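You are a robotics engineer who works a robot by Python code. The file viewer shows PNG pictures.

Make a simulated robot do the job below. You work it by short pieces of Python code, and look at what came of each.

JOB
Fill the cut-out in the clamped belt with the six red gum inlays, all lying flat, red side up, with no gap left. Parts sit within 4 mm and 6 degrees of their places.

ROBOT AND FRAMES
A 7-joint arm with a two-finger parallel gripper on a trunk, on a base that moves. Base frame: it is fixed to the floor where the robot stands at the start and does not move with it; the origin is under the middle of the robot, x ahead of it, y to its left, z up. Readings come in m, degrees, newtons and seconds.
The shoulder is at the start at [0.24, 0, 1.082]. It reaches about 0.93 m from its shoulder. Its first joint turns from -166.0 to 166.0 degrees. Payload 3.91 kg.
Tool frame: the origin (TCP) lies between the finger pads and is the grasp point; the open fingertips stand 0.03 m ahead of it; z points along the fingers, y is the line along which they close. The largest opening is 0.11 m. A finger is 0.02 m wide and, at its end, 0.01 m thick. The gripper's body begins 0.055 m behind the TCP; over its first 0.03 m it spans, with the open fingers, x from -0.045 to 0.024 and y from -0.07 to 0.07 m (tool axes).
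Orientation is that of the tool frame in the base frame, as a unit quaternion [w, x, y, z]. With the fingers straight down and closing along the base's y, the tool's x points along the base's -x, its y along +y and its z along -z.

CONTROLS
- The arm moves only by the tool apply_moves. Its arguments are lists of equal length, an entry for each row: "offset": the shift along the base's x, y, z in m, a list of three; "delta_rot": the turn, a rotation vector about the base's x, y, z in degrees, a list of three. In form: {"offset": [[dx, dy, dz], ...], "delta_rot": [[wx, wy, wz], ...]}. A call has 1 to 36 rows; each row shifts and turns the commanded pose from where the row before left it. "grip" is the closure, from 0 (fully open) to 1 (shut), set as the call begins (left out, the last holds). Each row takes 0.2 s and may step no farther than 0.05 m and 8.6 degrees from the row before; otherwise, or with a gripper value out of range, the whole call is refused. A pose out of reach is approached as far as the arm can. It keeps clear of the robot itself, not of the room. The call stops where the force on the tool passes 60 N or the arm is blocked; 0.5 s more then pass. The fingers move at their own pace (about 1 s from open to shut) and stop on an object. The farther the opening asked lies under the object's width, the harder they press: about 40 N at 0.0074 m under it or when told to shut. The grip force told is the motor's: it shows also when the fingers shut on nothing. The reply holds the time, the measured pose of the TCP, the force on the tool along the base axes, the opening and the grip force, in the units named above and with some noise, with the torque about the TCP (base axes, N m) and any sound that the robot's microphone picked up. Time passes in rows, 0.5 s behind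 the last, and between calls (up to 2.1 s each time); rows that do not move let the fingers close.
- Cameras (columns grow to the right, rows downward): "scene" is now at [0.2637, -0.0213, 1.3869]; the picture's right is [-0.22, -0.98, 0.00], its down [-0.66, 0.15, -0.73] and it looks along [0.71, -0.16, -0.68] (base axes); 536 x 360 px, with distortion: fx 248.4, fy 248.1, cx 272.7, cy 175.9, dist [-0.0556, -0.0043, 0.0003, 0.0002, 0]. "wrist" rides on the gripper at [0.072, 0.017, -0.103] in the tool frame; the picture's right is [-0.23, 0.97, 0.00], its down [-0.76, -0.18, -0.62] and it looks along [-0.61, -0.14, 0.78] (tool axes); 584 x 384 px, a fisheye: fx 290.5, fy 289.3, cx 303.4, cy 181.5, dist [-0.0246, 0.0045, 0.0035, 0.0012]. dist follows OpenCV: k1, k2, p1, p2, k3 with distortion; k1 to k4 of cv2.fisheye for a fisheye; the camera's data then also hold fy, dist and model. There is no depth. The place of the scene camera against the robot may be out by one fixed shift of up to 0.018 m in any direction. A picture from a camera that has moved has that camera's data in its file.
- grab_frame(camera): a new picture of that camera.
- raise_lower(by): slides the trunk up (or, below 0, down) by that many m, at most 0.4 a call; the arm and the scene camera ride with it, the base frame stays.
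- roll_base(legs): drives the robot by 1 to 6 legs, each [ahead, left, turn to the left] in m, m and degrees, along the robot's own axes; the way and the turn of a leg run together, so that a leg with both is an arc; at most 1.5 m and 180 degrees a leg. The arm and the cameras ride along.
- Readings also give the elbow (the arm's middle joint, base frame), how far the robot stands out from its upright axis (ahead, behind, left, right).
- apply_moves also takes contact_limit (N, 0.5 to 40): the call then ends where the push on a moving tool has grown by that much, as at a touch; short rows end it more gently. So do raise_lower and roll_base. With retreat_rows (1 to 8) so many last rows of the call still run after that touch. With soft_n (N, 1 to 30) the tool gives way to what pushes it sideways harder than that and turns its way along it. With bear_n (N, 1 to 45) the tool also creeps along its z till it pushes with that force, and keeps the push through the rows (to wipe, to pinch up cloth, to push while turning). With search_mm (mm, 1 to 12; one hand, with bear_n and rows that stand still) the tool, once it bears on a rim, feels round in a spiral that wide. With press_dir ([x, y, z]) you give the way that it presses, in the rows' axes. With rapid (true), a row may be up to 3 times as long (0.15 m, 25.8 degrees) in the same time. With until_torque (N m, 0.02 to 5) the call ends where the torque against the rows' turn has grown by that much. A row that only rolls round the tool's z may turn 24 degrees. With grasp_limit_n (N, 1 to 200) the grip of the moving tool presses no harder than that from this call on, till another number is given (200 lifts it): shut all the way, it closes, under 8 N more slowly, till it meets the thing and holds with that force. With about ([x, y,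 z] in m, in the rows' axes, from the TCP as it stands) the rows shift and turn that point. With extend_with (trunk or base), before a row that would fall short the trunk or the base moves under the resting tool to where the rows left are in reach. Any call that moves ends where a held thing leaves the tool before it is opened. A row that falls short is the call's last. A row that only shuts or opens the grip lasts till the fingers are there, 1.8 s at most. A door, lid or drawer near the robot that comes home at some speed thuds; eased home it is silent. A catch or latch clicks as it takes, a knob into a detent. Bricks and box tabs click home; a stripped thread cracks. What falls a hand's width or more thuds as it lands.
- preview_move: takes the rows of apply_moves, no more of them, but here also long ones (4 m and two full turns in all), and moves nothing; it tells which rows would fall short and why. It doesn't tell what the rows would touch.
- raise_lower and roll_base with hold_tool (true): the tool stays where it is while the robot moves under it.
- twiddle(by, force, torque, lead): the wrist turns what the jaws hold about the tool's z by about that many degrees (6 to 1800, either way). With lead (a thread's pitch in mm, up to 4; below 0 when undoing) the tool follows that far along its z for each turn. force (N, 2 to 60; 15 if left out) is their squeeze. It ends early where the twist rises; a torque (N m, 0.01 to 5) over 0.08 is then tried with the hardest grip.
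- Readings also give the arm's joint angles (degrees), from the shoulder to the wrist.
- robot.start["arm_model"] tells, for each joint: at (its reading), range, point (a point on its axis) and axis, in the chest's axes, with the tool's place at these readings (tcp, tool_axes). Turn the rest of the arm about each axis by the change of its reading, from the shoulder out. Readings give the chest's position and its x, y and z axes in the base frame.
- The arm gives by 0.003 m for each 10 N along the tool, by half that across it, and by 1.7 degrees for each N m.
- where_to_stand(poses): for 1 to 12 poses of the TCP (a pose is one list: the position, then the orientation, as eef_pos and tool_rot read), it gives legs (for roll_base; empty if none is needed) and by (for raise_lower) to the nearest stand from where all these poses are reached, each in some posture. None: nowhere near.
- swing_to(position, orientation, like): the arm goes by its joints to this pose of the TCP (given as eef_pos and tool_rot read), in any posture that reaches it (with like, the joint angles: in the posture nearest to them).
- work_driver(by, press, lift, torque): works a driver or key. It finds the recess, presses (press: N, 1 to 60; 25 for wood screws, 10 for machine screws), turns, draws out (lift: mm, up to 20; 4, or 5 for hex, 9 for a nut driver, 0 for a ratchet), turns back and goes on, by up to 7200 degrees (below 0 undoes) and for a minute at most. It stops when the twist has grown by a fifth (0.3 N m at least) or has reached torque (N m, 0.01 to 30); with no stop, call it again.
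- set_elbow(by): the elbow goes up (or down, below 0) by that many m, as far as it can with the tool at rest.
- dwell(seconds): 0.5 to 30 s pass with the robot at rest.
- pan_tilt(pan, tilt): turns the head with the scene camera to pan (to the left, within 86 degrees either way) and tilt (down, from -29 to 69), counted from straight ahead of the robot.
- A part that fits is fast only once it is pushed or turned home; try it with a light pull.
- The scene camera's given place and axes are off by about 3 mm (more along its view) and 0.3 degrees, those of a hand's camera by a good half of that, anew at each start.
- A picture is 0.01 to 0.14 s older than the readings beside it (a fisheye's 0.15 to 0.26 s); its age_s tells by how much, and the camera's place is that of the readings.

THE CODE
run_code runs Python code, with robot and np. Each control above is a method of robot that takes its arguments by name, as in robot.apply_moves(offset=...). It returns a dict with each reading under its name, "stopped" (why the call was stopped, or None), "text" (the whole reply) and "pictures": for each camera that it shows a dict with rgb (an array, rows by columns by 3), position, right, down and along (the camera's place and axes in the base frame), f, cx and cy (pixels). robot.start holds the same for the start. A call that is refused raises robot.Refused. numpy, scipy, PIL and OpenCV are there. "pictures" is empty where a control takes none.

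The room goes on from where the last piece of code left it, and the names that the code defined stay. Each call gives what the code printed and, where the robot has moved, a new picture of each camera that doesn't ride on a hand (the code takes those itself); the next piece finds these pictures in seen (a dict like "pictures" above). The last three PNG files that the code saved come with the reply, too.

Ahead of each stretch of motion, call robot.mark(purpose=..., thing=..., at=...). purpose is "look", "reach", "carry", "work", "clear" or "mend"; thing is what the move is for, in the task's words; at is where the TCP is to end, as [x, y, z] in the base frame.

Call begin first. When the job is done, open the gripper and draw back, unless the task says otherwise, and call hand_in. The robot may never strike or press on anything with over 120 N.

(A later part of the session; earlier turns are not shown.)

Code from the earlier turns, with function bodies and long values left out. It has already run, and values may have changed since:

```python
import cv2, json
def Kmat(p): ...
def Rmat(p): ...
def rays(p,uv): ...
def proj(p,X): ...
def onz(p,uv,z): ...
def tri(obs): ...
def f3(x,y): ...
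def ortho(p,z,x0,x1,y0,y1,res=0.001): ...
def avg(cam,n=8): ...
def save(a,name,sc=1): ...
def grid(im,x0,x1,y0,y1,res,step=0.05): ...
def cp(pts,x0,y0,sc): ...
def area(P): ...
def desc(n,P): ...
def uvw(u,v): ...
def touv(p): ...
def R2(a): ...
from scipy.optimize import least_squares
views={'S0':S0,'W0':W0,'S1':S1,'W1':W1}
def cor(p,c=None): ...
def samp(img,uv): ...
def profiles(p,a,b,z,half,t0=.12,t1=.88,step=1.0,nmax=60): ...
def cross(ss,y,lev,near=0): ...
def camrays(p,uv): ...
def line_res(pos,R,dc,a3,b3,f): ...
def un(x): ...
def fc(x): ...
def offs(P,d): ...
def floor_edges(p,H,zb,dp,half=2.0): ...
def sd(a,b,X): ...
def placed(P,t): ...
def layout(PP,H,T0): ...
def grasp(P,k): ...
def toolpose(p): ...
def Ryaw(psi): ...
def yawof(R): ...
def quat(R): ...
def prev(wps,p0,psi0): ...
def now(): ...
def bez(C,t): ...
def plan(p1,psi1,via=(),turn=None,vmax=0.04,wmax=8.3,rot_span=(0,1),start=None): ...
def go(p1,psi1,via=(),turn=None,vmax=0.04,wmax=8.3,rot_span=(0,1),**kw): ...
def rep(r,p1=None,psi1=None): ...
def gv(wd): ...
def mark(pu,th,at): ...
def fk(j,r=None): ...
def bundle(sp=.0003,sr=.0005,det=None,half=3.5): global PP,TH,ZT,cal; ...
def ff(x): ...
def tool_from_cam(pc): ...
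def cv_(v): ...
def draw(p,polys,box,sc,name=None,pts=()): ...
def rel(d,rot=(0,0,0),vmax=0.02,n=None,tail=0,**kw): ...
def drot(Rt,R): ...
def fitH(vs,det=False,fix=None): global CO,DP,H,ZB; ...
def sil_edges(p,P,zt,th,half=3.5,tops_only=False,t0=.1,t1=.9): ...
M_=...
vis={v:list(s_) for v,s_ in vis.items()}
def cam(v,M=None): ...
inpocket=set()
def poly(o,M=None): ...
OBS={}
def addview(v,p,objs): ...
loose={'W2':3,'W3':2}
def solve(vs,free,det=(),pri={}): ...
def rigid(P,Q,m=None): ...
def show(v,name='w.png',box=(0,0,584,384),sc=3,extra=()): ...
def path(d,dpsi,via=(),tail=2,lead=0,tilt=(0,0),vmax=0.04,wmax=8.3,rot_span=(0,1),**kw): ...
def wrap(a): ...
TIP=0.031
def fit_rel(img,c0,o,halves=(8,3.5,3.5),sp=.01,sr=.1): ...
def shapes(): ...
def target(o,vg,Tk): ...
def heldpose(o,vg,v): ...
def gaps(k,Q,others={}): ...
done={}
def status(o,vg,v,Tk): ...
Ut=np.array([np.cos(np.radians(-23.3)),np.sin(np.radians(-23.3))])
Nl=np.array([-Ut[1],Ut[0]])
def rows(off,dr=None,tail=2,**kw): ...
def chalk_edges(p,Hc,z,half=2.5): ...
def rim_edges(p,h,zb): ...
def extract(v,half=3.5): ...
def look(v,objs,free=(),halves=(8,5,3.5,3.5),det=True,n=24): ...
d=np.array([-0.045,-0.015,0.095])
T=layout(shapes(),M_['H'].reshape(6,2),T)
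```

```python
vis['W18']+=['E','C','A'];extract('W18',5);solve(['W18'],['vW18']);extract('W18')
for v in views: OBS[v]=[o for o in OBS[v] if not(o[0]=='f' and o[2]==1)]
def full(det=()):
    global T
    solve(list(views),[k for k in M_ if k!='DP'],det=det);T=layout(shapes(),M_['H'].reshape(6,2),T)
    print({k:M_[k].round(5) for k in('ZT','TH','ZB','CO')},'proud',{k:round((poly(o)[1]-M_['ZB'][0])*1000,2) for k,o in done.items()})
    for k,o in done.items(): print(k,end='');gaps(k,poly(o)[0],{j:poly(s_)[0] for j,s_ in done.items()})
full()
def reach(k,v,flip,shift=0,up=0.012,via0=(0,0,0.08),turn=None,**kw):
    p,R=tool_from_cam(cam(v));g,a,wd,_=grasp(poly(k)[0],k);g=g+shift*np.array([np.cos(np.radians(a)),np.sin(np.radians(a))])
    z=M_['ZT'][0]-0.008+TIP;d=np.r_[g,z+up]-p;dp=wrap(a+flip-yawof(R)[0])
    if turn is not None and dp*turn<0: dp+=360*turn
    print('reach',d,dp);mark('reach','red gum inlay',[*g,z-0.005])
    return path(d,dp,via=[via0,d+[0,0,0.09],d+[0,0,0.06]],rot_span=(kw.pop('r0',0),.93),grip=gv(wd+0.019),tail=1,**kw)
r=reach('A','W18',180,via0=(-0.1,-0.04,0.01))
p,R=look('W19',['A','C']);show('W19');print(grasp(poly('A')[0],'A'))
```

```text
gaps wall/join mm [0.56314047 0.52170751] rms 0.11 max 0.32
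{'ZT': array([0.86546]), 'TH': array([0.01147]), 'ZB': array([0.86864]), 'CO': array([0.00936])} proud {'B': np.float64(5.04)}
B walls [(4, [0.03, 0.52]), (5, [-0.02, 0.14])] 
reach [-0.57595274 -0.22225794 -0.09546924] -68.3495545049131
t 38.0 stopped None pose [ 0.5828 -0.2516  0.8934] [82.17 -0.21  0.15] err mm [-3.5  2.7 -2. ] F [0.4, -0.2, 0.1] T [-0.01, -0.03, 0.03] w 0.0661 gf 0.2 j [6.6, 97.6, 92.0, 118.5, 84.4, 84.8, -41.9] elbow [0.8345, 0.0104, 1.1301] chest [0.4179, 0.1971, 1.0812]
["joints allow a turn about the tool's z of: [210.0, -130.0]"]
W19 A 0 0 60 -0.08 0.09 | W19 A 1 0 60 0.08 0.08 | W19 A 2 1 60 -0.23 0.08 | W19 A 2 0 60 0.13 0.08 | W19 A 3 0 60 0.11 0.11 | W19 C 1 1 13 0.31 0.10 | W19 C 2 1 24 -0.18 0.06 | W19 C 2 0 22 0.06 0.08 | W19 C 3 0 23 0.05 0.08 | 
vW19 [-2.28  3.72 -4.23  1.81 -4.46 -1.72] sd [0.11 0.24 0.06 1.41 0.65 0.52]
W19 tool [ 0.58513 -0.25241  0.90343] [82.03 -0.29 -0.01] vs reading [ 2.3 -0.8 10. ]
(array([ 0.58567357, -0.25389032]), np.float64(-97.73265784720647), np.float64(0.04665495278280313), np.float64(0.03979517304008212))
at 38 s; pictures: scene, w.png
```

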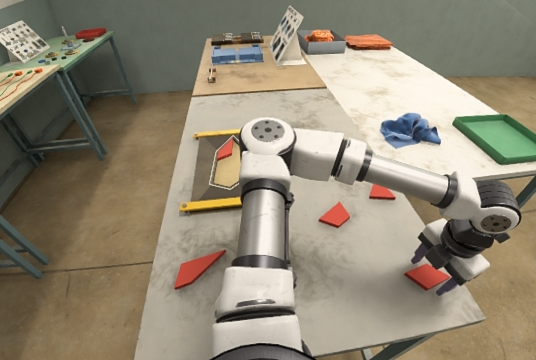

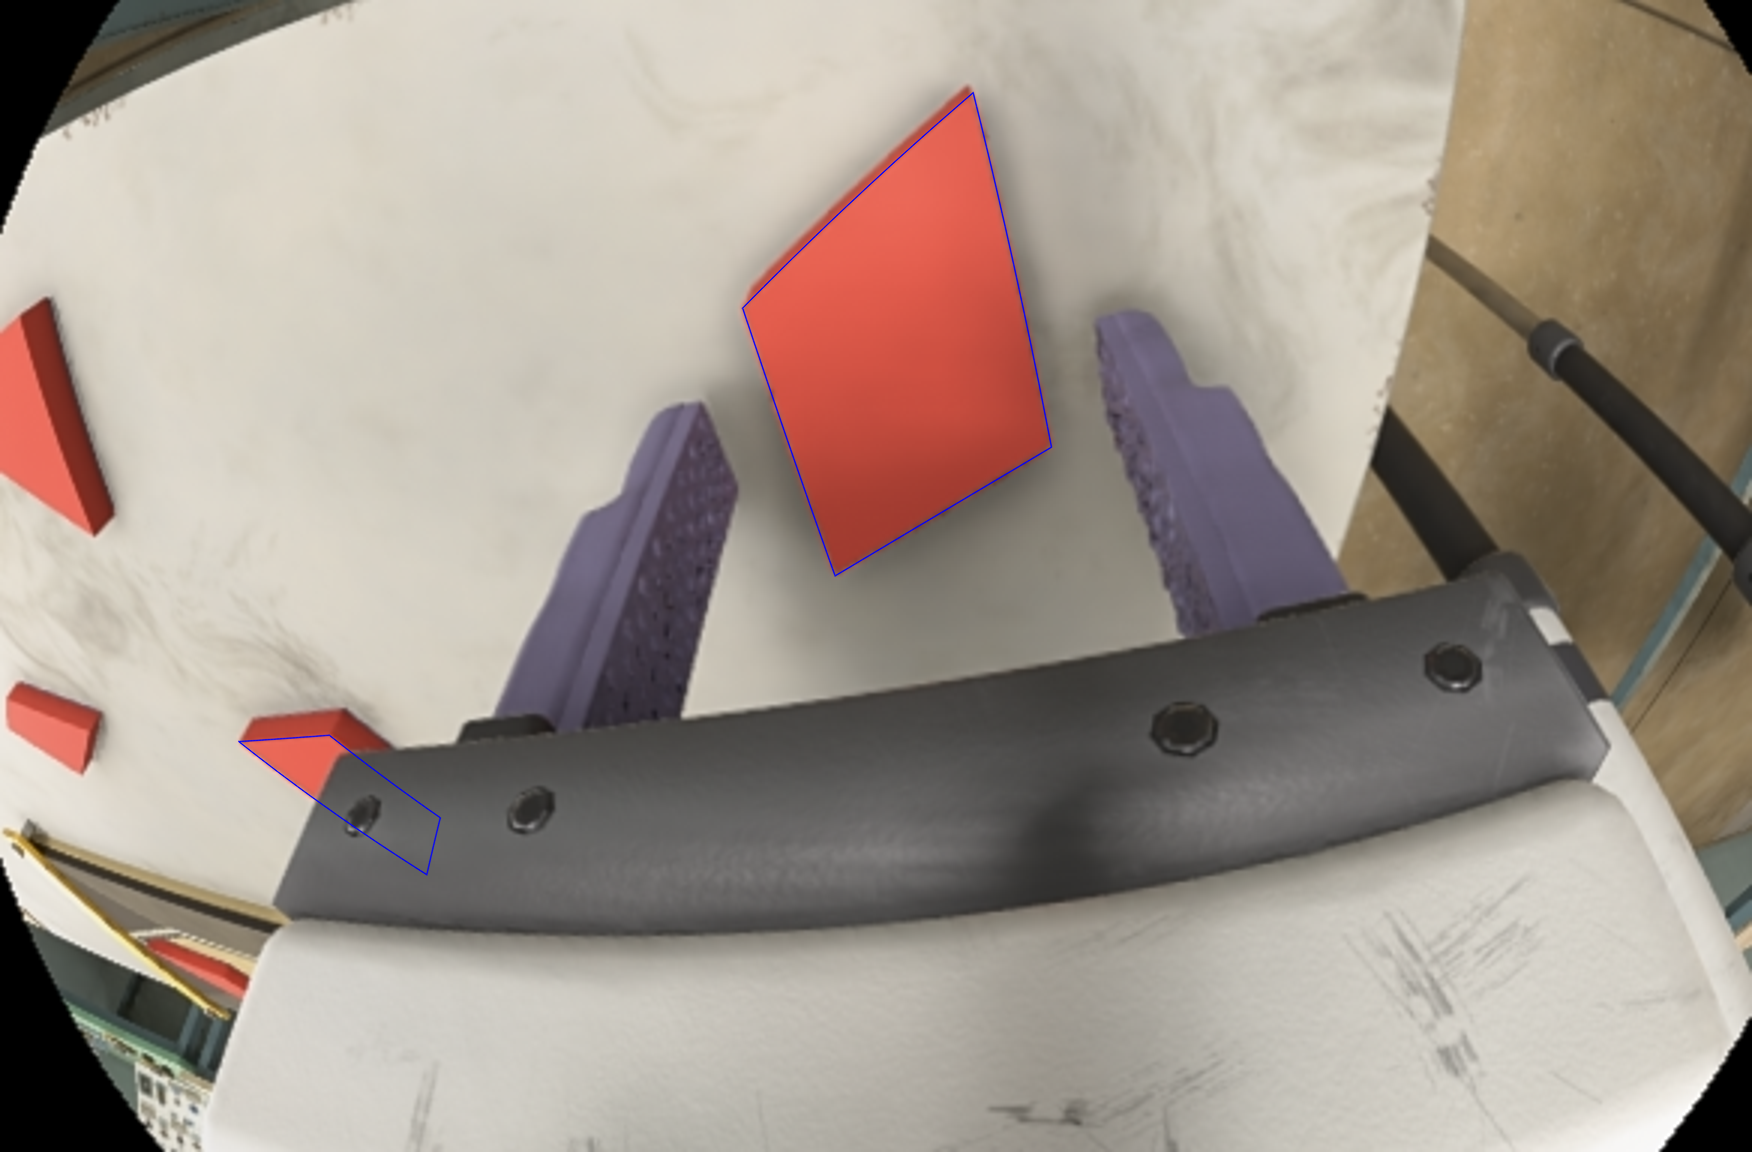

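```python
vis['W19']+=['D','E'];extract('W19',5);solve(['W19'],['vW19']);extract('W19')
for v in views:
    if v[0]=='W': loose[v]=max(loose.get(v,1),2)
full(['W19'])
p,R=tool_from_cam(cam('W19'));print(p,yawof(R),grasp(poly('A')[0],'A'))
for v in views:
    if v[0]=='W': print(v,((tool_from_cam(cam(v))[0]-toolpose(views[v])[0])*1000).round(1),drot(tool_from_cam(cam(v))[1],toolpose(views[v])[1]).round(2))
```

```text
W19 A 0 0 60 0.00 0.09 | W19 A 1 0 60 0.05 0.08 | W19 A 2 1 60 -0.22 0.08 | W19 A 2 0 60 0.19 0.08 | W19 A 3 0 60 0.07 0.09 | W19 C 1 1 13 0.33 0.10 | W19 C 2 1 24 -0.04 0.04 | W19 C 2 0 22 0.23 0.08 | W19 C 3 0 23 -0.02 0.08 | W19 D 0 1 60 0.42 0.11 | W19 D 0 0 60 -0.18 0.07 | W19 D 3 0 29 0.21 0.07 | W19 E 0 1 12 0.11 0.16 | W19 E 0 0 10 -0.34 0.14 | W19 E 1 1 23 -0.02 0.07 | W19 E 1 0 23 0.00 0.08 | W19 E 3 0 23 0.12 0.04 | 
calW [ 0.94  1.04  1.34  1.05 -1.01 -0.11] sd [0.6  1.52 1.95 1.12 1.41 1.62]
calS [-8.12  4.41 -1.68 -2.37 -0.05  3.16] sd [1.17 1.91 2.07 1.12 1.67 1.49]
ZT [864.76] sd [2.44]
TH [11.54] sd [0.03]
H [1082.95   68.04 1043.33   29.74 1067.07  -38.23 1168.39  -79.69 1271.64  -68.77 1218.03    3.67] sd [0.62 0.64 0.55 0.56 0.53 0.51 0.63 0.59 0.8  0.74 0.73 0.71]
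ZB [868.02] sd [2.44]
CO [9.39] sd [0.05]
bias [ 72.42 150.15  52.    31.6 ] sd [16.52 50.61 13.69 43.79]
TB1 [ 734.43 -151.86  469.64] sd [0.51 0.5  0.63]
TB2 [ 734.7  -151.72  472.45] sd [0.51 0.5  0.8 ]
TB3 [ 1214.06   -18.51 -2010.93   873.13] sd [0.72 0.68 0.93 2.44]
vW19 [-0.92  3.2  -4.03  0.14 -3.39  0.03] sd [0.99 0.8  0.68 1.26 1.14 1.07]
gaps wall/join mm [0.52412225 0.42889446] rms 0.09 max 0.25
{'ZT': array([0.86476]), 'TH': array([0.01154]), 'ZB': array([0.86802]), 'CO': array([0.00939])} proud {'B': np.float64(5.11)}
B walls [(4, [0.04, 0.53]), (5, [-0.02, 0.16])] 
[ 0.58405529 -0.25276162  0.90321762] [81.97407551 -0.22627778  0.08670182] (array([ 0.58466104, -0.25393732]), np.float64(-97.7513925708971), np.float64(0.04688221189668792), np.float64(0.03988930522350603))
W0 [-1.5 -0.6  4.4] [ 0.17 -0.3  -0.07]
W1 [-1.6  0.5  5.7] [ 0.16 -0.03 -0.05]
W2 [1.2 1.  4.9] [-0.03 -0.25  0.47]
W3 [-0.5  0.   6.5] [ 0.04 -0.13 -0.09]
W5 [-0.2  0.7  3.5] [ 0.13 -0.04 -0.08]
W6 [-0.   0.5  4.7] [ 0.05 -0.11 -0.18]
W7 [0.1 0.9 4.2] [ 0.13 -0.09 -0.08]
W8 [-0.3 -0.1  4. ] [-0.07 -0.09 -0.1 ]
W10 [0.5 0.  3.6] [ 0.19  0.19 -0.06]
W11 [-0.1 -2.5  5.4] [-0.21  0.21 -0.07]
W12 [-0.1 -0.3  2.9] [ 0.02 -0.03 -0.04]
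W13 [1.  0.6 3.6] [-0.13  0.   -0.08]
W14 [1.  0.6 3.5] [-0.09 -0.03 -0.07]
W15 [ 1.  -0.2  3.7] [-0.08  0.02 -0.05]
W16 [ 0.9 -0.3  4.5] [-0.1  -0.02 -0.17]
W17 [ 0.8 -0.2  4.6] [-0.01 -0.2  -0.15]
W18 [0.2 0.5 5. ] [-0.42 -0.09 -0.05]
W19 [ 1.2 -1.2  9.8] [-0.07 -0.01 -0.2 ]
at 38 s; pictures: none, as the robot has not moved
```

```python
def sink(k,v,flip,depth,shift=0):
    p,R=tool_from_cam(cam(v));g,a,wd,_=grasp(poly(k)[0],k);g=g+shift*np.array([np.cos(np.radians(a)),np.sin(np.radians(a))])
    d=np.r_[g,M_['ZT'][0]-depth+TIP]-p;da=wrap(a+flip-yawof(R)[0]);print('to go',(d*1000).round(2),round(da,2));return d,da
d,da=sink('A','W19',180,0.008);r=rel(d,[0,0,da],vmax=.012,tail=2)
p,R=look('W20',['A','C','D','E'],det=False);d,da=sink('A','W20',180,0.008)
if abs(d[2])<0.001 and np.linalg.norm(d[:2])<0.002:
    r=rows([],tail=6,grip=1.0,grasp_limit_n=20)
    M_['TA1']=np.r_[shapes()['A'].mean(0),0.];p,R=look('W21',['A1','C','D','E'],['TA1']);show('W21')
```

```text
to go [  0.61  -1.18 -15.46] 0.27
t 39.2 stopped None pose [ 0.5851 -0.2543  0.8798] [82.35  0.06  0.17] err mm [ 1.7 -1.5  1.9] F [0.4, 2.8, 4.9] T [0.11, 0.29, -0.14] w 0.0661 gf 0.5 j [6.8, 96.6, 93.6, 118.0, 85.7, 83.8, -41.8] elbow [0.836, 0.0082, 1.1207] chest [0.4179, 0.1973, 1.0813]
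['mean force: [-0.05, 1.06, 2.45]', "joints allow a turn about the tool's z of: [210.0, -130.0]"]
W20 tool [ 0.58499 -0.25491  0.88458] [81.98 -0.1  -0.25] vs reading [-0.2 -0.7  4.8]
to go [-0.33  0.98  3.18] 0.27
at 39 s; pictures: scene
```

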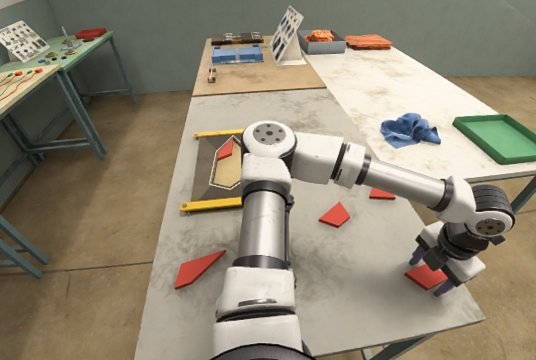

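```python
TIP=0.0313
r=rows([[-0.0003,0.0008,0.0046]],[0.2],tail=6,grip=1.0,grasp_limit_n=20)
M_['TA1']=np.r_[shapes()['A'].mean(0),0.];p,R=look('W21',['A1','C','D','E'],['TA1']);show('W21');print('depth',M_['ZT']-p[2]+TIP)
```

```text
t 40.6 stopped None pose [ 0.5855 -0.2537  0.8843] [82.44 -0.01  0.03] err mm None F [0.2, 0.5, 2.7] T [0.03, -0.01, -0.01] w 0.0464 gf 17.4 j [6.7, 96.9, 93.1, 118.0, 85.3, 84.0, -41.7] elbow [0.8347, 0.0084, 1.1231] chest [0.4179, 0.1972, 1.0812]
['mean force: [0.01, 0.13, 0.8]', "joints allow a turn about the tool's z of: [210.0, -130.0]"]
W21 A1 0 0 60 0.01 0.07 | W21 A1 1 0 30 0.03 0.06 | W21 A1 2 1 60 -0.17 0.02 | W21 A1 2 0 60 0.16 0.06 | W21 A1 3 0 28 0.04 0.13 | W21 C 2 1 24 -0.01 0.05 | W21 C 2 0 22 0.14 0.10 | W21 C 3 0 22 -0.06 0.07 | W21 D 0 1 60 0.25 0.11 | W21 D 0 0 42 -0.48 0.07 | W21 D 3 0 20 0.47 0.06 | W21 E 0 1 11 0.20 0.13 | W21 E 0 0 10 -0.23 0.19 | W21 E 1 1 24 0.02 0.07 | W21 E 1 0 20 -0.01 0.06 | W21 E 3 0 20 0.04 0.06 | 
vW21 [-0.26  0.18  0.44  4.06 -2.29 -0.63] sd [0.35 0.27 0.16 0.84 0.73 0.5 ]
TA1 [ 586.18 -255.29  -11.19] sd [0.26 0.23 1.  ]
W21 tool [ 0.58599 -0.25452  0.88851] [82.31  0.07 -0.23] vs reading [ 0.5 -0.9  4.2]
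depth [0.00754973]
at 41 s; pictures: scene, w.png
```

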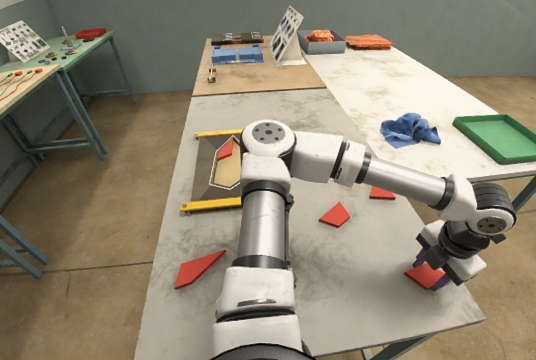

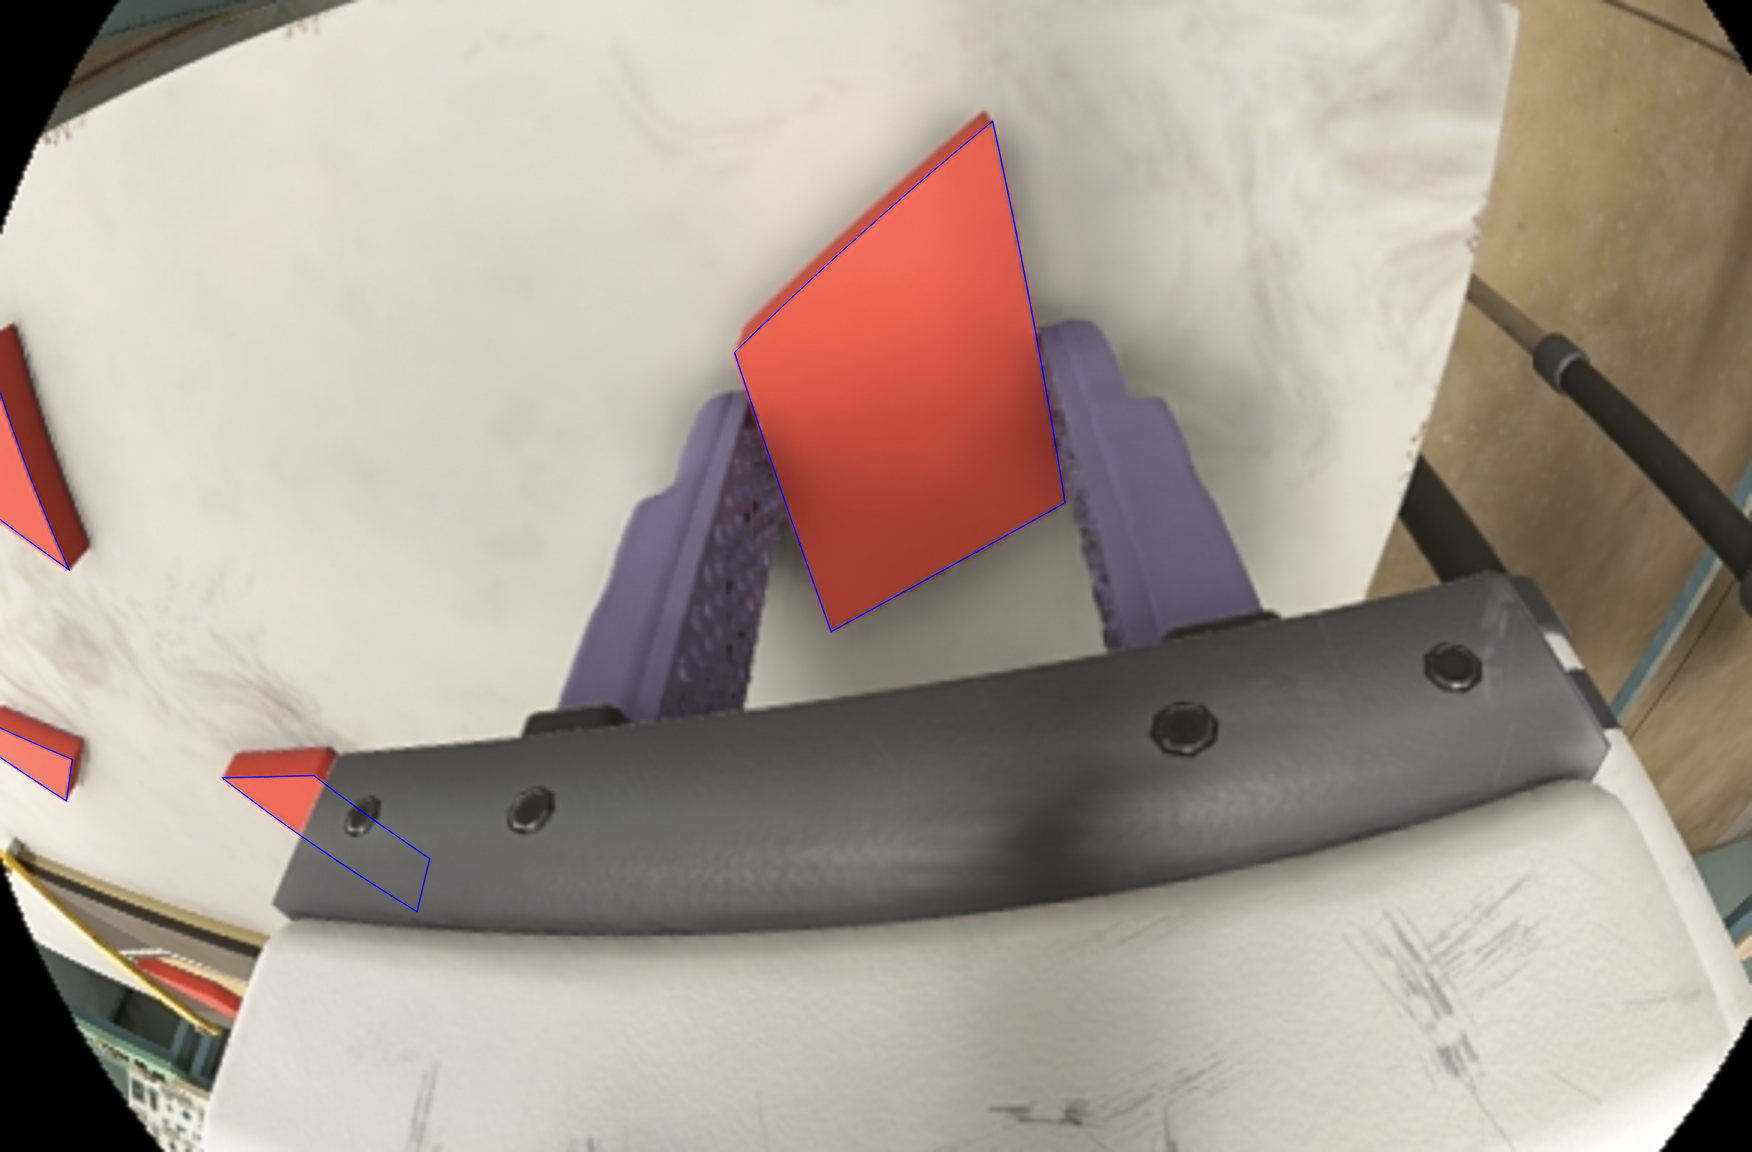

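```python
def snug(k,cons,gap=0.0):
    h=M_['H'].reshape(6,2);P=shapes()[k]
    def f(t):
        Q=placed(P,t);r=[(t-T[k])*[1,1,.05]*.02]
        for i,o,j in cons:
            O=h if o=='H' else poly(done[o])[0]; r.append(sd(O[j],O[(j+1)%len(O)],Q[[i,(i+1)%4]])*(-1 if o=='H' else 1)-gap)
        return np.concatenate(r)*1000
    return least_squares(f,T[k],x_scale=.001).x
def carry(o,vg,Tk,hover=0.011,turn=None,check=True,lift=0.015):
    xy,psi,hb=target(o,vg,Tk);p,R=tool_from_cam(cam(vg));d=np.r_[xy,M_['ZB'][0]+hover+hb]-p;dp=wrap(psi-yawof(R)[0])
    if turn is not None and dp*turn<0: dp+=360*turn
    mark('carry','red gum inlay',[*xy,0.897]);print('carry',d,dp)
    if check:
        r=rows([[0,0,lift*.4],[0,0,lift*.6]],tail=0);c=fit_rel(avg('wrist',16),cam(vg),o)
        if r['stopped'] or np.linalg.norm(c['position']-cam(vg)['position'])>0.008: raise RuntimeError('hold changed')
        d=d-[0,0,lift]
    return path(d,dp,via=[[0,0,0.07],d+[0,0,0.07],d+[0,0,0.04]],rot_span=(0.0 if check else .03,.94),tail=4)
TA=snug('A',[(3,'H',5),(2,'B',2)]);print((TA-T['A'])*1000)
TAo=snug('A',[(3,'H',5),(2,'B',2)],0.0015)
r=carry('A1','W21',TAo)
p,R=look('W22',['H','B3']);dxy,da,hz=status('A1','W21','W22',TA);show('W22');
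```

```text
[-0.10633457  0.78481509  2.42083788]
carry [0.56695111 0.26153651 0.02579809] 74.07163529263124
t 41.4 stopped None pose [ 0.5863 -0.2526  0.8972] [82.41 -0.07  0.09] err mm None F [0.4, 0.4, -0.6] T [-0.01, -0.01, 0.01] w 0.0464 gf 17.4 j [6.4, 97.9, 91.5, 118.1, 83.7, 85.0, -41.5] elbow [0.8342, 0.0088, 1.1318] chest [0.418, 0.1971, 1.0811]
["joints allow a turn about the tool's z of: [210.0, -130.0]"]
in-hand shift mm [ 0.    0.05 -0.65] rot deg [ 1.22  0.18 -0.13] rms 0.14 [(0, 60), (1, 30), (2, 60), (2, 60), (3, 29)]
t 46.1 stopped None pose [1.1489 0.0083 0.9086] [156.53   0.01  -0.07] err mm [-4.4 -0.7  0.5] F [0.3, 0.5, -0.3] T [0.02, -0.03, -0.04] w 0.0464 gf 17.7 j [-31.2, 95.2, 93.7, 61.3, 83.7, 89.1, -21.4] elbow [0.8705, 0.2414, 1.1132] chest [0.4201, 0.1985, 1.0835]
['mean force: [-0.1, 0.02, -0.55]', "joints allow a turn about the tool's z of: [190.0, -150.0]"]
W22 c 1 0 22 0.02 0.08 | W22 c 2 0 90 -0.00 0.11 | W22 c 4 0 7 0.16 0.03 | W22 c 5 0 62 -0.02 0.11 | W22 B3 0 0 4 -0.16 0.02 | W22 B3 1 0 60 0.03 0.04 | W22 B3 2 0 53 0.04 0.12 | W22 B3 3 0 4 -0.10 0.03 | W22 f 1 0 11 -0.18 0.06 | W22 f 2 0 60 0.01 0.09 | 
vW22 [-0.75 -1.77  0.09  0.54  0.45  1.21] sd [0.18 0.12 0.08 0.83 0.9  0.86]
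W22 tool [1.15107 0.00787 0.91204] [156.41   0.05  -0.26] vs reading [ 2.2 -0.4  3.5]
in-hand shift mm [-0.5  -0.41  0.3 ] rot deg [-0.01 -0.67 -0.44] rms 0.2 [(0, 60), (1, 37), (2, 18), (3, 25)]
need xy mm [3.13 0.68] yaw 0.41 bottom over belt [9.4 8.9 8.6 9.1] tips over belt [12.7]
 walls [(5, [2.03, 1.73])] B [3.57, 3.04]
at 46 s; pictures: scene, w.png
```

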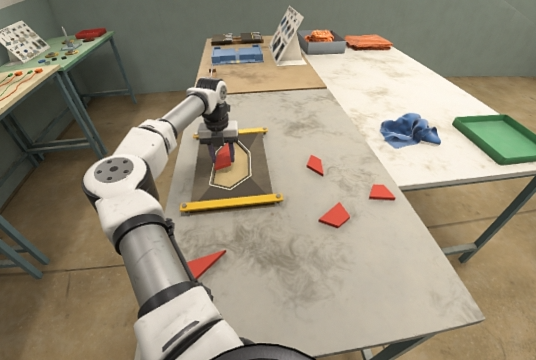

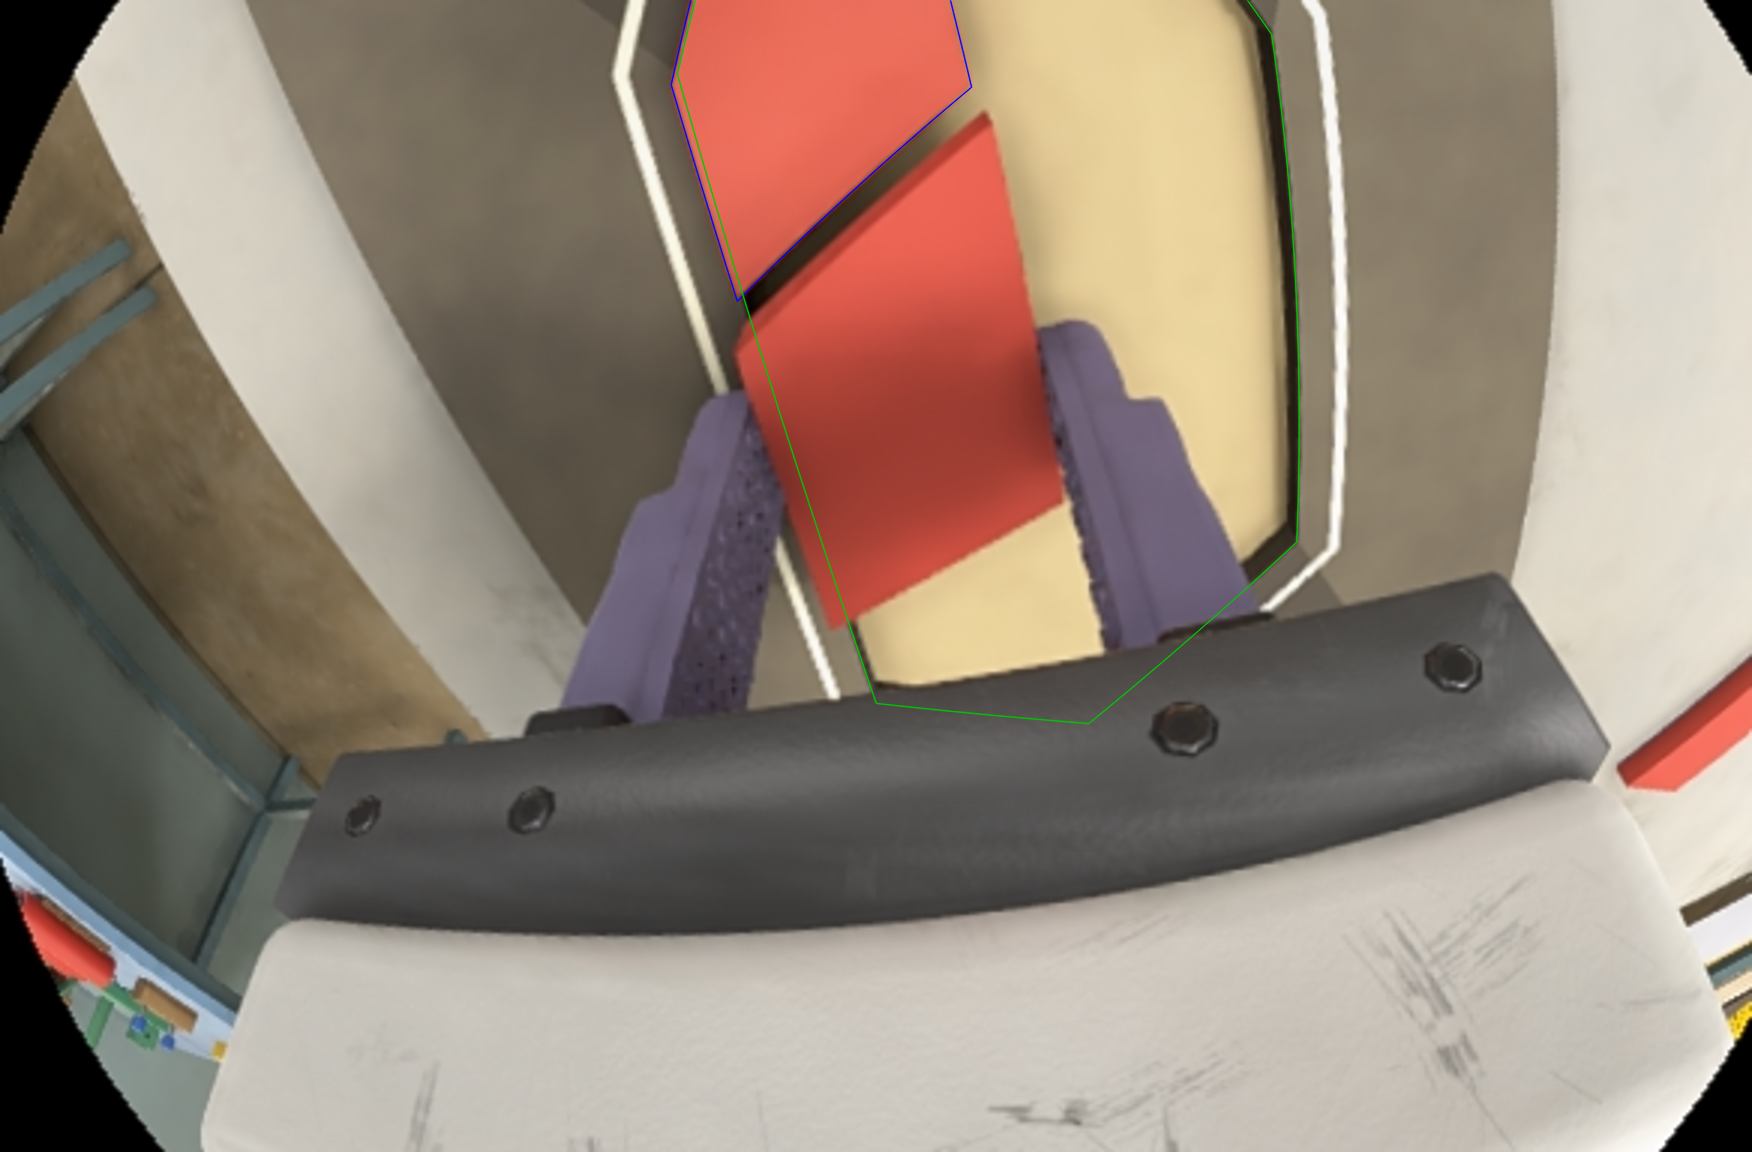

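```python
BODY=np.zeros((384,584),np.uint8)
cv2.fillPoly(BODY,[np.array([(335,752),(600,730),(900,685),(1200,630),(1500,568),(1612,745),(1600,785),(1640,810),(1752,1080),(1752,1152),(200,1152),(270,900)])//3],1);BODY=cv2.dilate(BODY,np.ones((9,9),np.uint8))
def sil_edges(p,P,zt,th,half=3.5,tops_only=False,t0=.08,t1=.92):
    out=[];W=p['model']=='fisheye'
    hid=lambda u: W and BODY[int(round(u[1])),int(round(u[0]))]
    for i in range(len(P)):
        a,b=P[i],P[(i+1)%len(P)]; n=np.array([b[1]-a[1],a[0]-b[0]])
        low=(p['position'][:2]-a)@n>0
        if not(low and tops_only):
            uv,nn,ss,pr,X=profiles(p,a,b,zt-th*low,half,t0,t1); pts=[]
            for j in range(len(uv)):
                ci=pr[j,:3].mean(0);co=pr[j,-3:].mean(0)
                if hid(uv[j]) or not(ci[0]>1.6*ci[1] and ci[0]>40 and co[1]>0.7*co[0] and co[1]>((70 if ci[0]<130 or not W else 25) if low else 25) and co[2]<co[1]+3): continue
                y=pr[j,:,1]-ci[1]/ci[0]*pr[j,:,0]; y=y/y[-3:].mean()
                if not low or (W and ci[0]>=130 and co[1]<120):
                    y2=pr[j,:,0]-co[0]/co[1]*pr[j,:,1]; y2=1-y2/y2[:3].mean(); wq=np.clip((co[1]-50)/200,0,.5); y=wq*y+(1-wq)*y2
                s_=cross(ss,y,.5)
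                if s_ is not None: pts.append(uv[j]+s_*nn[j])
            if len(pts)>=4: out.append((i,int(low),np.array(pts)))
        if low:
            uv,nn,ss,pr,X=profiles(p,a,b,zt,half,t0,t1); pts=[]
            if len(uv)==0: continue
            wd=((proj(p,X-[0,0,th])-uv)*nn).sum(1)
            for j in range(len(uv)):
                if wd[j]<2.3 or hid(uv[j]): continue
                ci=pr[j,:3].mean(0); m_=ss<=max(wd[j]-1.5,wd[j]/2)+(half-3.5); k=np.argmin(pr[j,m_,0]); cm=pr[j,k]
                if not(ci[0]>1.6*ci[1] and ci[0]>100 and cm[0]>(1.8 if W else 1.4)*cm[1] and cm[0]<ci[0]-35): continue
                s_=cross(ss,-pr[j,:,0],-(ci[0]+cm[0])/2)
                if s_ is not None: pts.append(uv[j]+s_*nn[j])
            if len(pts)>=4: out.append((i,0,np.array(pts)))
    return out
extract('W22');solve(['W22'],['vW22'],det=['W22']);dxy,da,hz=status('A1','W21','W22',TA)
Q=heldpose('A1','W21','W22');show('W22',box=(200,0,480,240),sc=5,extra=[(Q,0,(0,255,255)),(Q+[0,0,M_['TH'][0]],0,(255,255,0))]);
```

```text
W22 c 1 0 22 0.02 0.08 | W22 c 2 0 90 -0.00 0.11 | W22 c 4 0 7 0.16 0.03 | W22 c 5 0 62 -0.02 0.11 | W22 B3 0 0 6 -0.17 0.04 | W22 B3 1 0 60 0.03 0.04 | W22 B3 2 0 58 0.05 0.12 | W22 B3 3 0 6 -0.09 0.04 | W22 f 1 0 11 -0.18 0.06 | W22 f 2 0 60 0.01 0.09 | 
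vW22 [-0.7  -1.77  0.08  0.47  0.25  1.  ] sd [0.18 0.12 0.08 0.82 0.87 0.83]
in-hand shift mm [0.   0.02 0.23] rot deg [-0.89 -0.24  0.09] rms 0.19 [(0, 60), (1, 30), (2, 56), (2, 60), (3, 29)]
need xy mm [3.26 0.22] yaw -0.12 bottom over belt [8.6 8.7 9.5 9.3] tips over belt [12.7]
 walls [(5, [1.49, 1.76])] B [3.26, 3.21] 
in-hand shift mm [0.   0.02 0.23] rot deg [-0.89 -0.24  0.09] rms 0.19 [(0, 60), (1, 30), (2, 56), (2, 60), (3, 29)]
at 46 s; pictures: w.png
```

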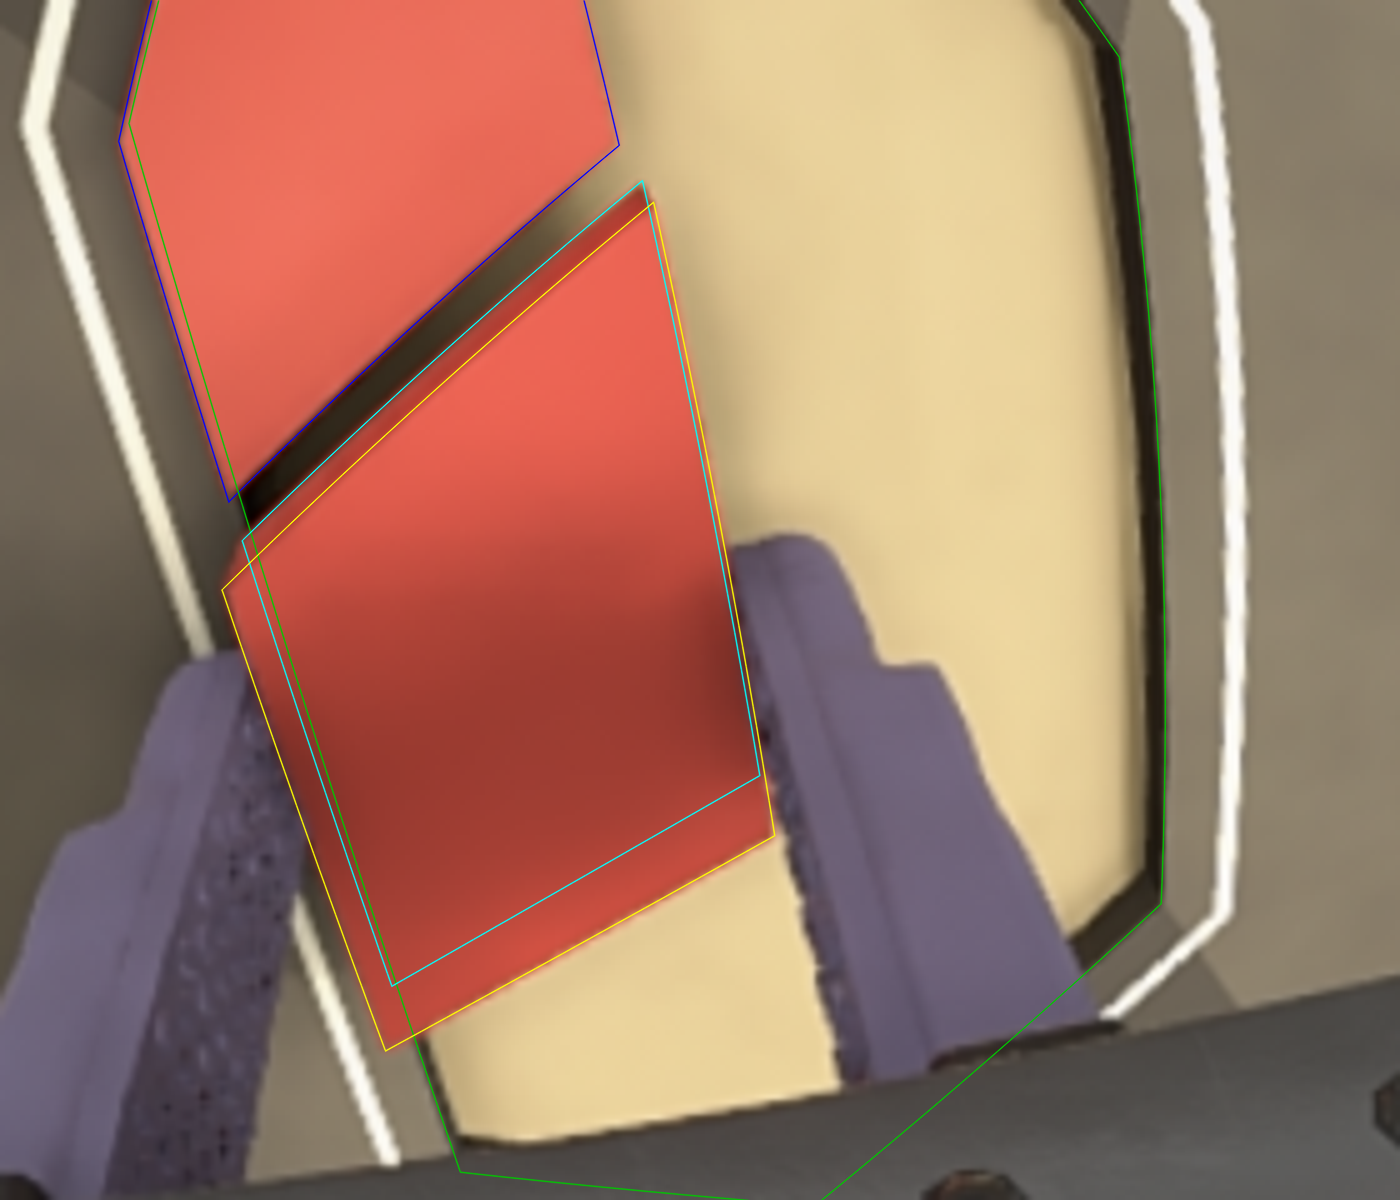

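```python
p=tool_from_cam(cam('W22'))[0];pb=p.copy();m=dxy+0.0004*Ut+0.0003*Nl
off=[[0,0,-0.005],[*(m*.15),-0.0045],[*(m*.1),-0.0019],[*(m*.75),0]]
r=rows(off,[da],tail=3)
p,R=look('W23',['H','B3'],det=False);print('cmd',np.sum(off,0)*1000,'got',(p-pb)*1000);dxy,da,hz=status('A1','W21','W23',TA);show('W23',box=(200,0,480,240),sc=5);
```

```text
t 47.6 stopped None pose [1.1538 0.0096 0.8974] [156.36   0.07  -0.22] err mm None F [-4.4, -1.2, 0.9] T [-0.05, 0.06, -0.03] w 0.0464 gf 17.4 j [-30.5, 94.3, 94.2, 59.5, 84.0, 88.4, -20.3] elbow [0.874, 0.2353, 1.1076] chest [0.4198, 0.1985, 1.0836]
['mean force: [-3.34, -0.66, 0.73]', "joints allow a turn about the tool's z of: [190.0, -150.0]"]
W23 tool [1.15483 0.0077  0.90164] [156.27   0.01  -0.01] vs reading [ 1.  -1.9  4.2]
cmd [  3.749508     0.33666935 -11.4       ] got [  3.7698234   -0.14752478 -10.405019  ]
in-hand shift mm [-0.02  0.05  0.44] rot deg [-1.34 -0.45  0.12] rms 0.29 [(0, 60), (1, 30), (2, 60), (3, 28)]
need xy mm [-0.6   0.22] yaw -0.01 bottom over belt [-1.7 -1.8 -0.6 -0.6] tips over belt [2.3]
 walls [(5, [-0.13, 0.02])] B [-0.5, -0.64]
at 48 s; pictures: scene, w.png
```

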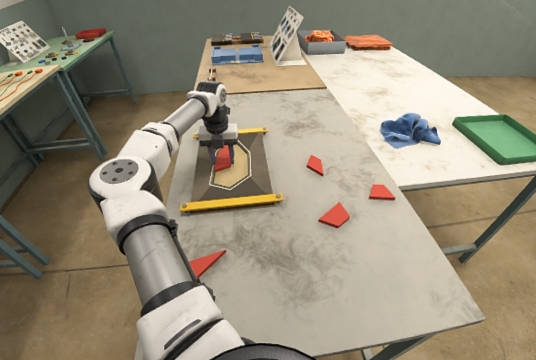

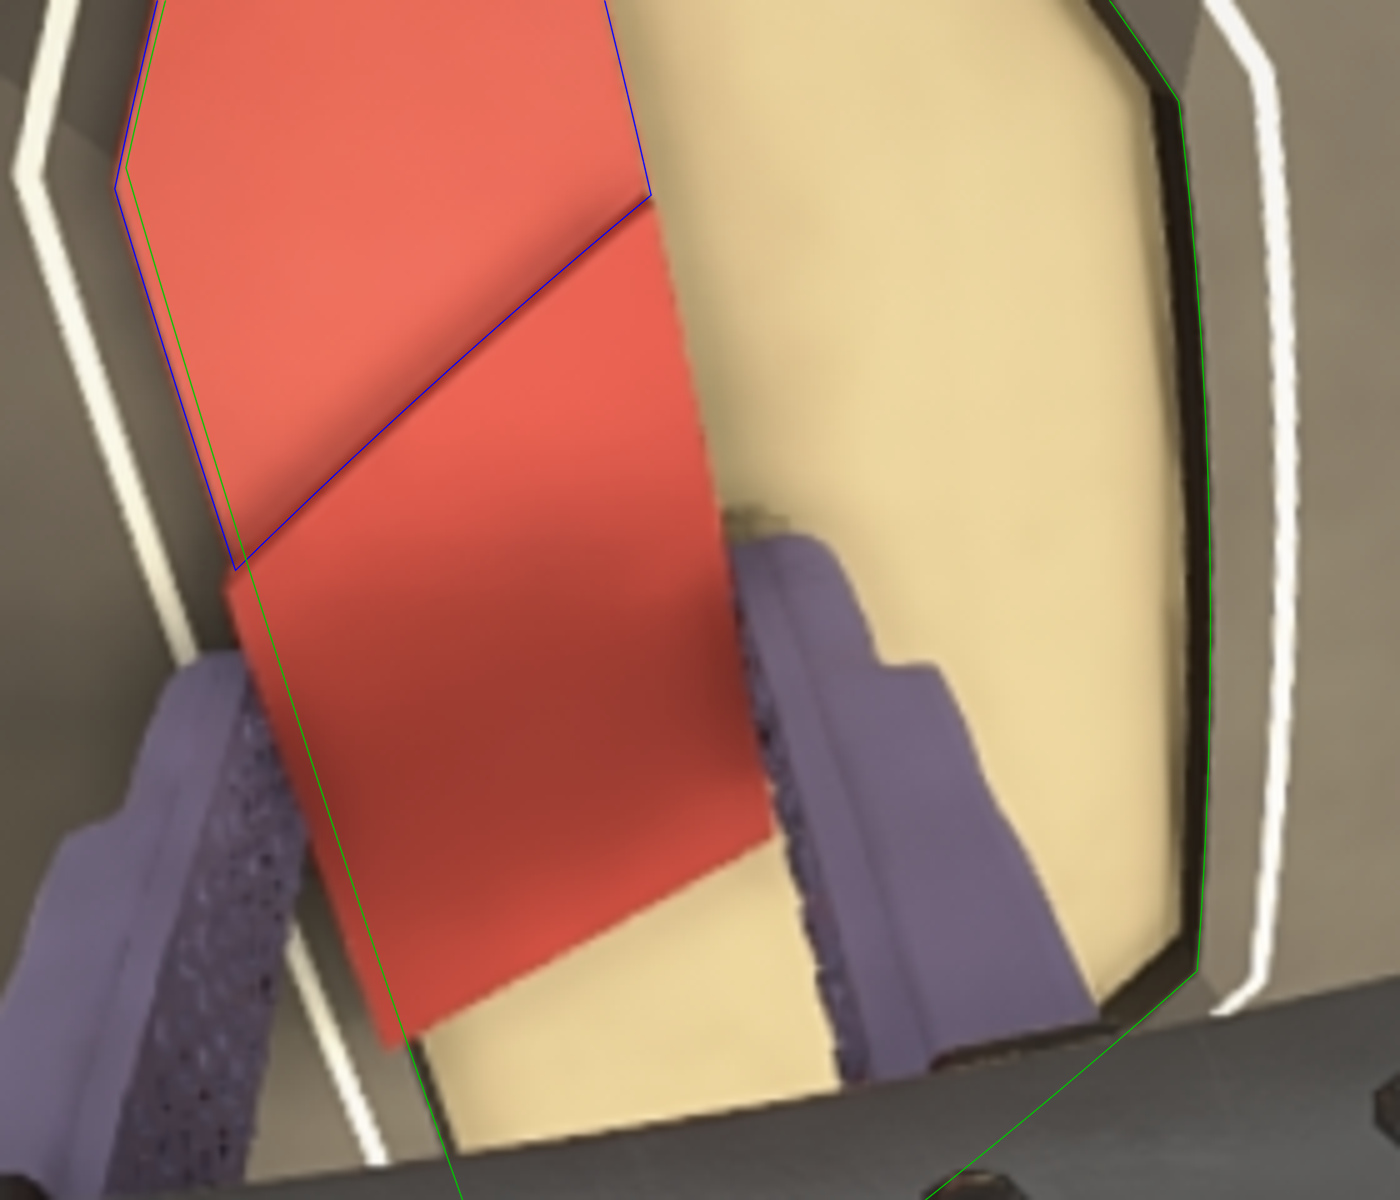

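```python
vis['W23']=['H'];extract('W23');solve(['W23'],['vW23'])
mark('clear','red gum inlay',now()[0])
r=rows([[0,0,-0.0005]],tail=3,grip=gv(0.056))
M_['TA2']=np.r_[TA,M_['TB3'][3]];M_['TB4']=M_['TB3'].copy();inpocket|={'A2','B4'}
p,R=look('W24',['H'],det=False);vis['W24']+=['A2','B4']
pri={'TA2':(M_['TA2'].copy(),np.array([.001,.001,.02,.003])),'TB4':(M_['TB4'].copy(),np.array([.001,.001,.02,.0001]))}
for hf in (6,3.5,3.5): extract('W24',hf);solve(['W24'],['vW24','TA2','TB4'],pri=pri,det=['W24'] if hf==3.5 else ())
done.update(A='A2',B='B4')
def report():
    for k,o in done.items(): print(k,'proud %.2f'%((poly(o)[1]-M_['ZB'][0])*1000),end='');gaps(k,poly(o)[0],{j:poly(s_)[0] for j,s_ in done.items()})
report();show('W24');
```

```text
t 48.8 stopped None pose [1.1567 0.009  0.8984] [156.39  -0.24   0.38] err mm None F [0.4, 1.1, 0.0] T [0.01, -0.04, -0.01] w 0.0564 gf 0.0 j [-30.3, 94.4, 94.4, 59.2, 84.3, 88.4, -20.2] elbow [0.8722, 0.2338, 1.1072] chest [0.4201, 0.1985, 1.0835]
['mean force: [0.31, -0.09, 0.27]', "joints allow a turn about the tool's z of: [190.0, -150.0]"]
W24 tool [1.15673 0.009   0.90116] [156.33  -0.15   0.11] vs reading [0.1 0.  2.7]
W24 c 2 0 90 0.01 0.11 | W24 c 4 0 11 -0.05 0.04 | W24 c 5 0 61 0.01 0.07 | W24 A2 0 0 60 -0.10 0.09 | W24 A2 1 0 60 0.13 0.18 | W24 A2 2 0 51 -0.11 0.17 | W24 A2 3 0 60 0.13 0.15 | W24 B4 0 0 8 0.01 0.06 | W24 B4 1 0 60 -0.01 0.05 | W24 B4 3 0 9 -0.09 0.04 | W24 f 2 0 60 -0.01 0.09 | W24 f 3 0 5 0.09 0.07 | 
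vW24 [-0.85 -0.85  2.02  0.32  5.81  4.5 ] sd [0.25 0.17 0.09 0.93 1.27 1.09]
TA2 [1155.27    7.9  1274.99  872.04] sd [0.09 0.07 0.7  0.1 ]
TB4 [ 1214.62   -18.43 -2011.37   873.07] sd [0.13 0.1  1.71 0.09]
W24 c 2 0 90 0.01 0.11 | W24 c 4 0 11 -0.05 0.04 | W24 c 5 0 61 0.02 0.07 | W24 A2 0 0 60 -0.10 0.09 | W24 A2 1 0 60 0.13 0.18 | W24 A2 2 0 50 -0.11 0.17 | W24 A2 3 0 60 0.13 0.15 | W24 B4 0 0 8 0.01 0.06 | W24 B4 1 0 60 -0.01 0.05 | W24 B4 3 0 9 -0.09 0.04 | W24 f 2 0 60 -0.02 0.09 | W24 f 3 0 5 0.09 0.07 | 
vW24 [-0.84 -0.85  2.01  0.3   5.77  4.46] sd [0.25 0.17 0.09 0.93 1.27 1.09]
TA2 [1155.27    7.9  1274.98  872.04] sd [0.09 0.07 0.7  0.1 ]
TB4 [ 1214.62   -18.43 -2011.34   873.07] sd [0.13 0.1  1.71 0.09]
B proud 5.05 walls [(4, [-0.43, 0.03]), (5, [-0.33, -0.17])] A [0.29, 0.78] 
A proud 4.02 walls [(5, [0.06, -0.2])] B [0.78, 0.29]
at 49 s; pictures: scene, w.png
```

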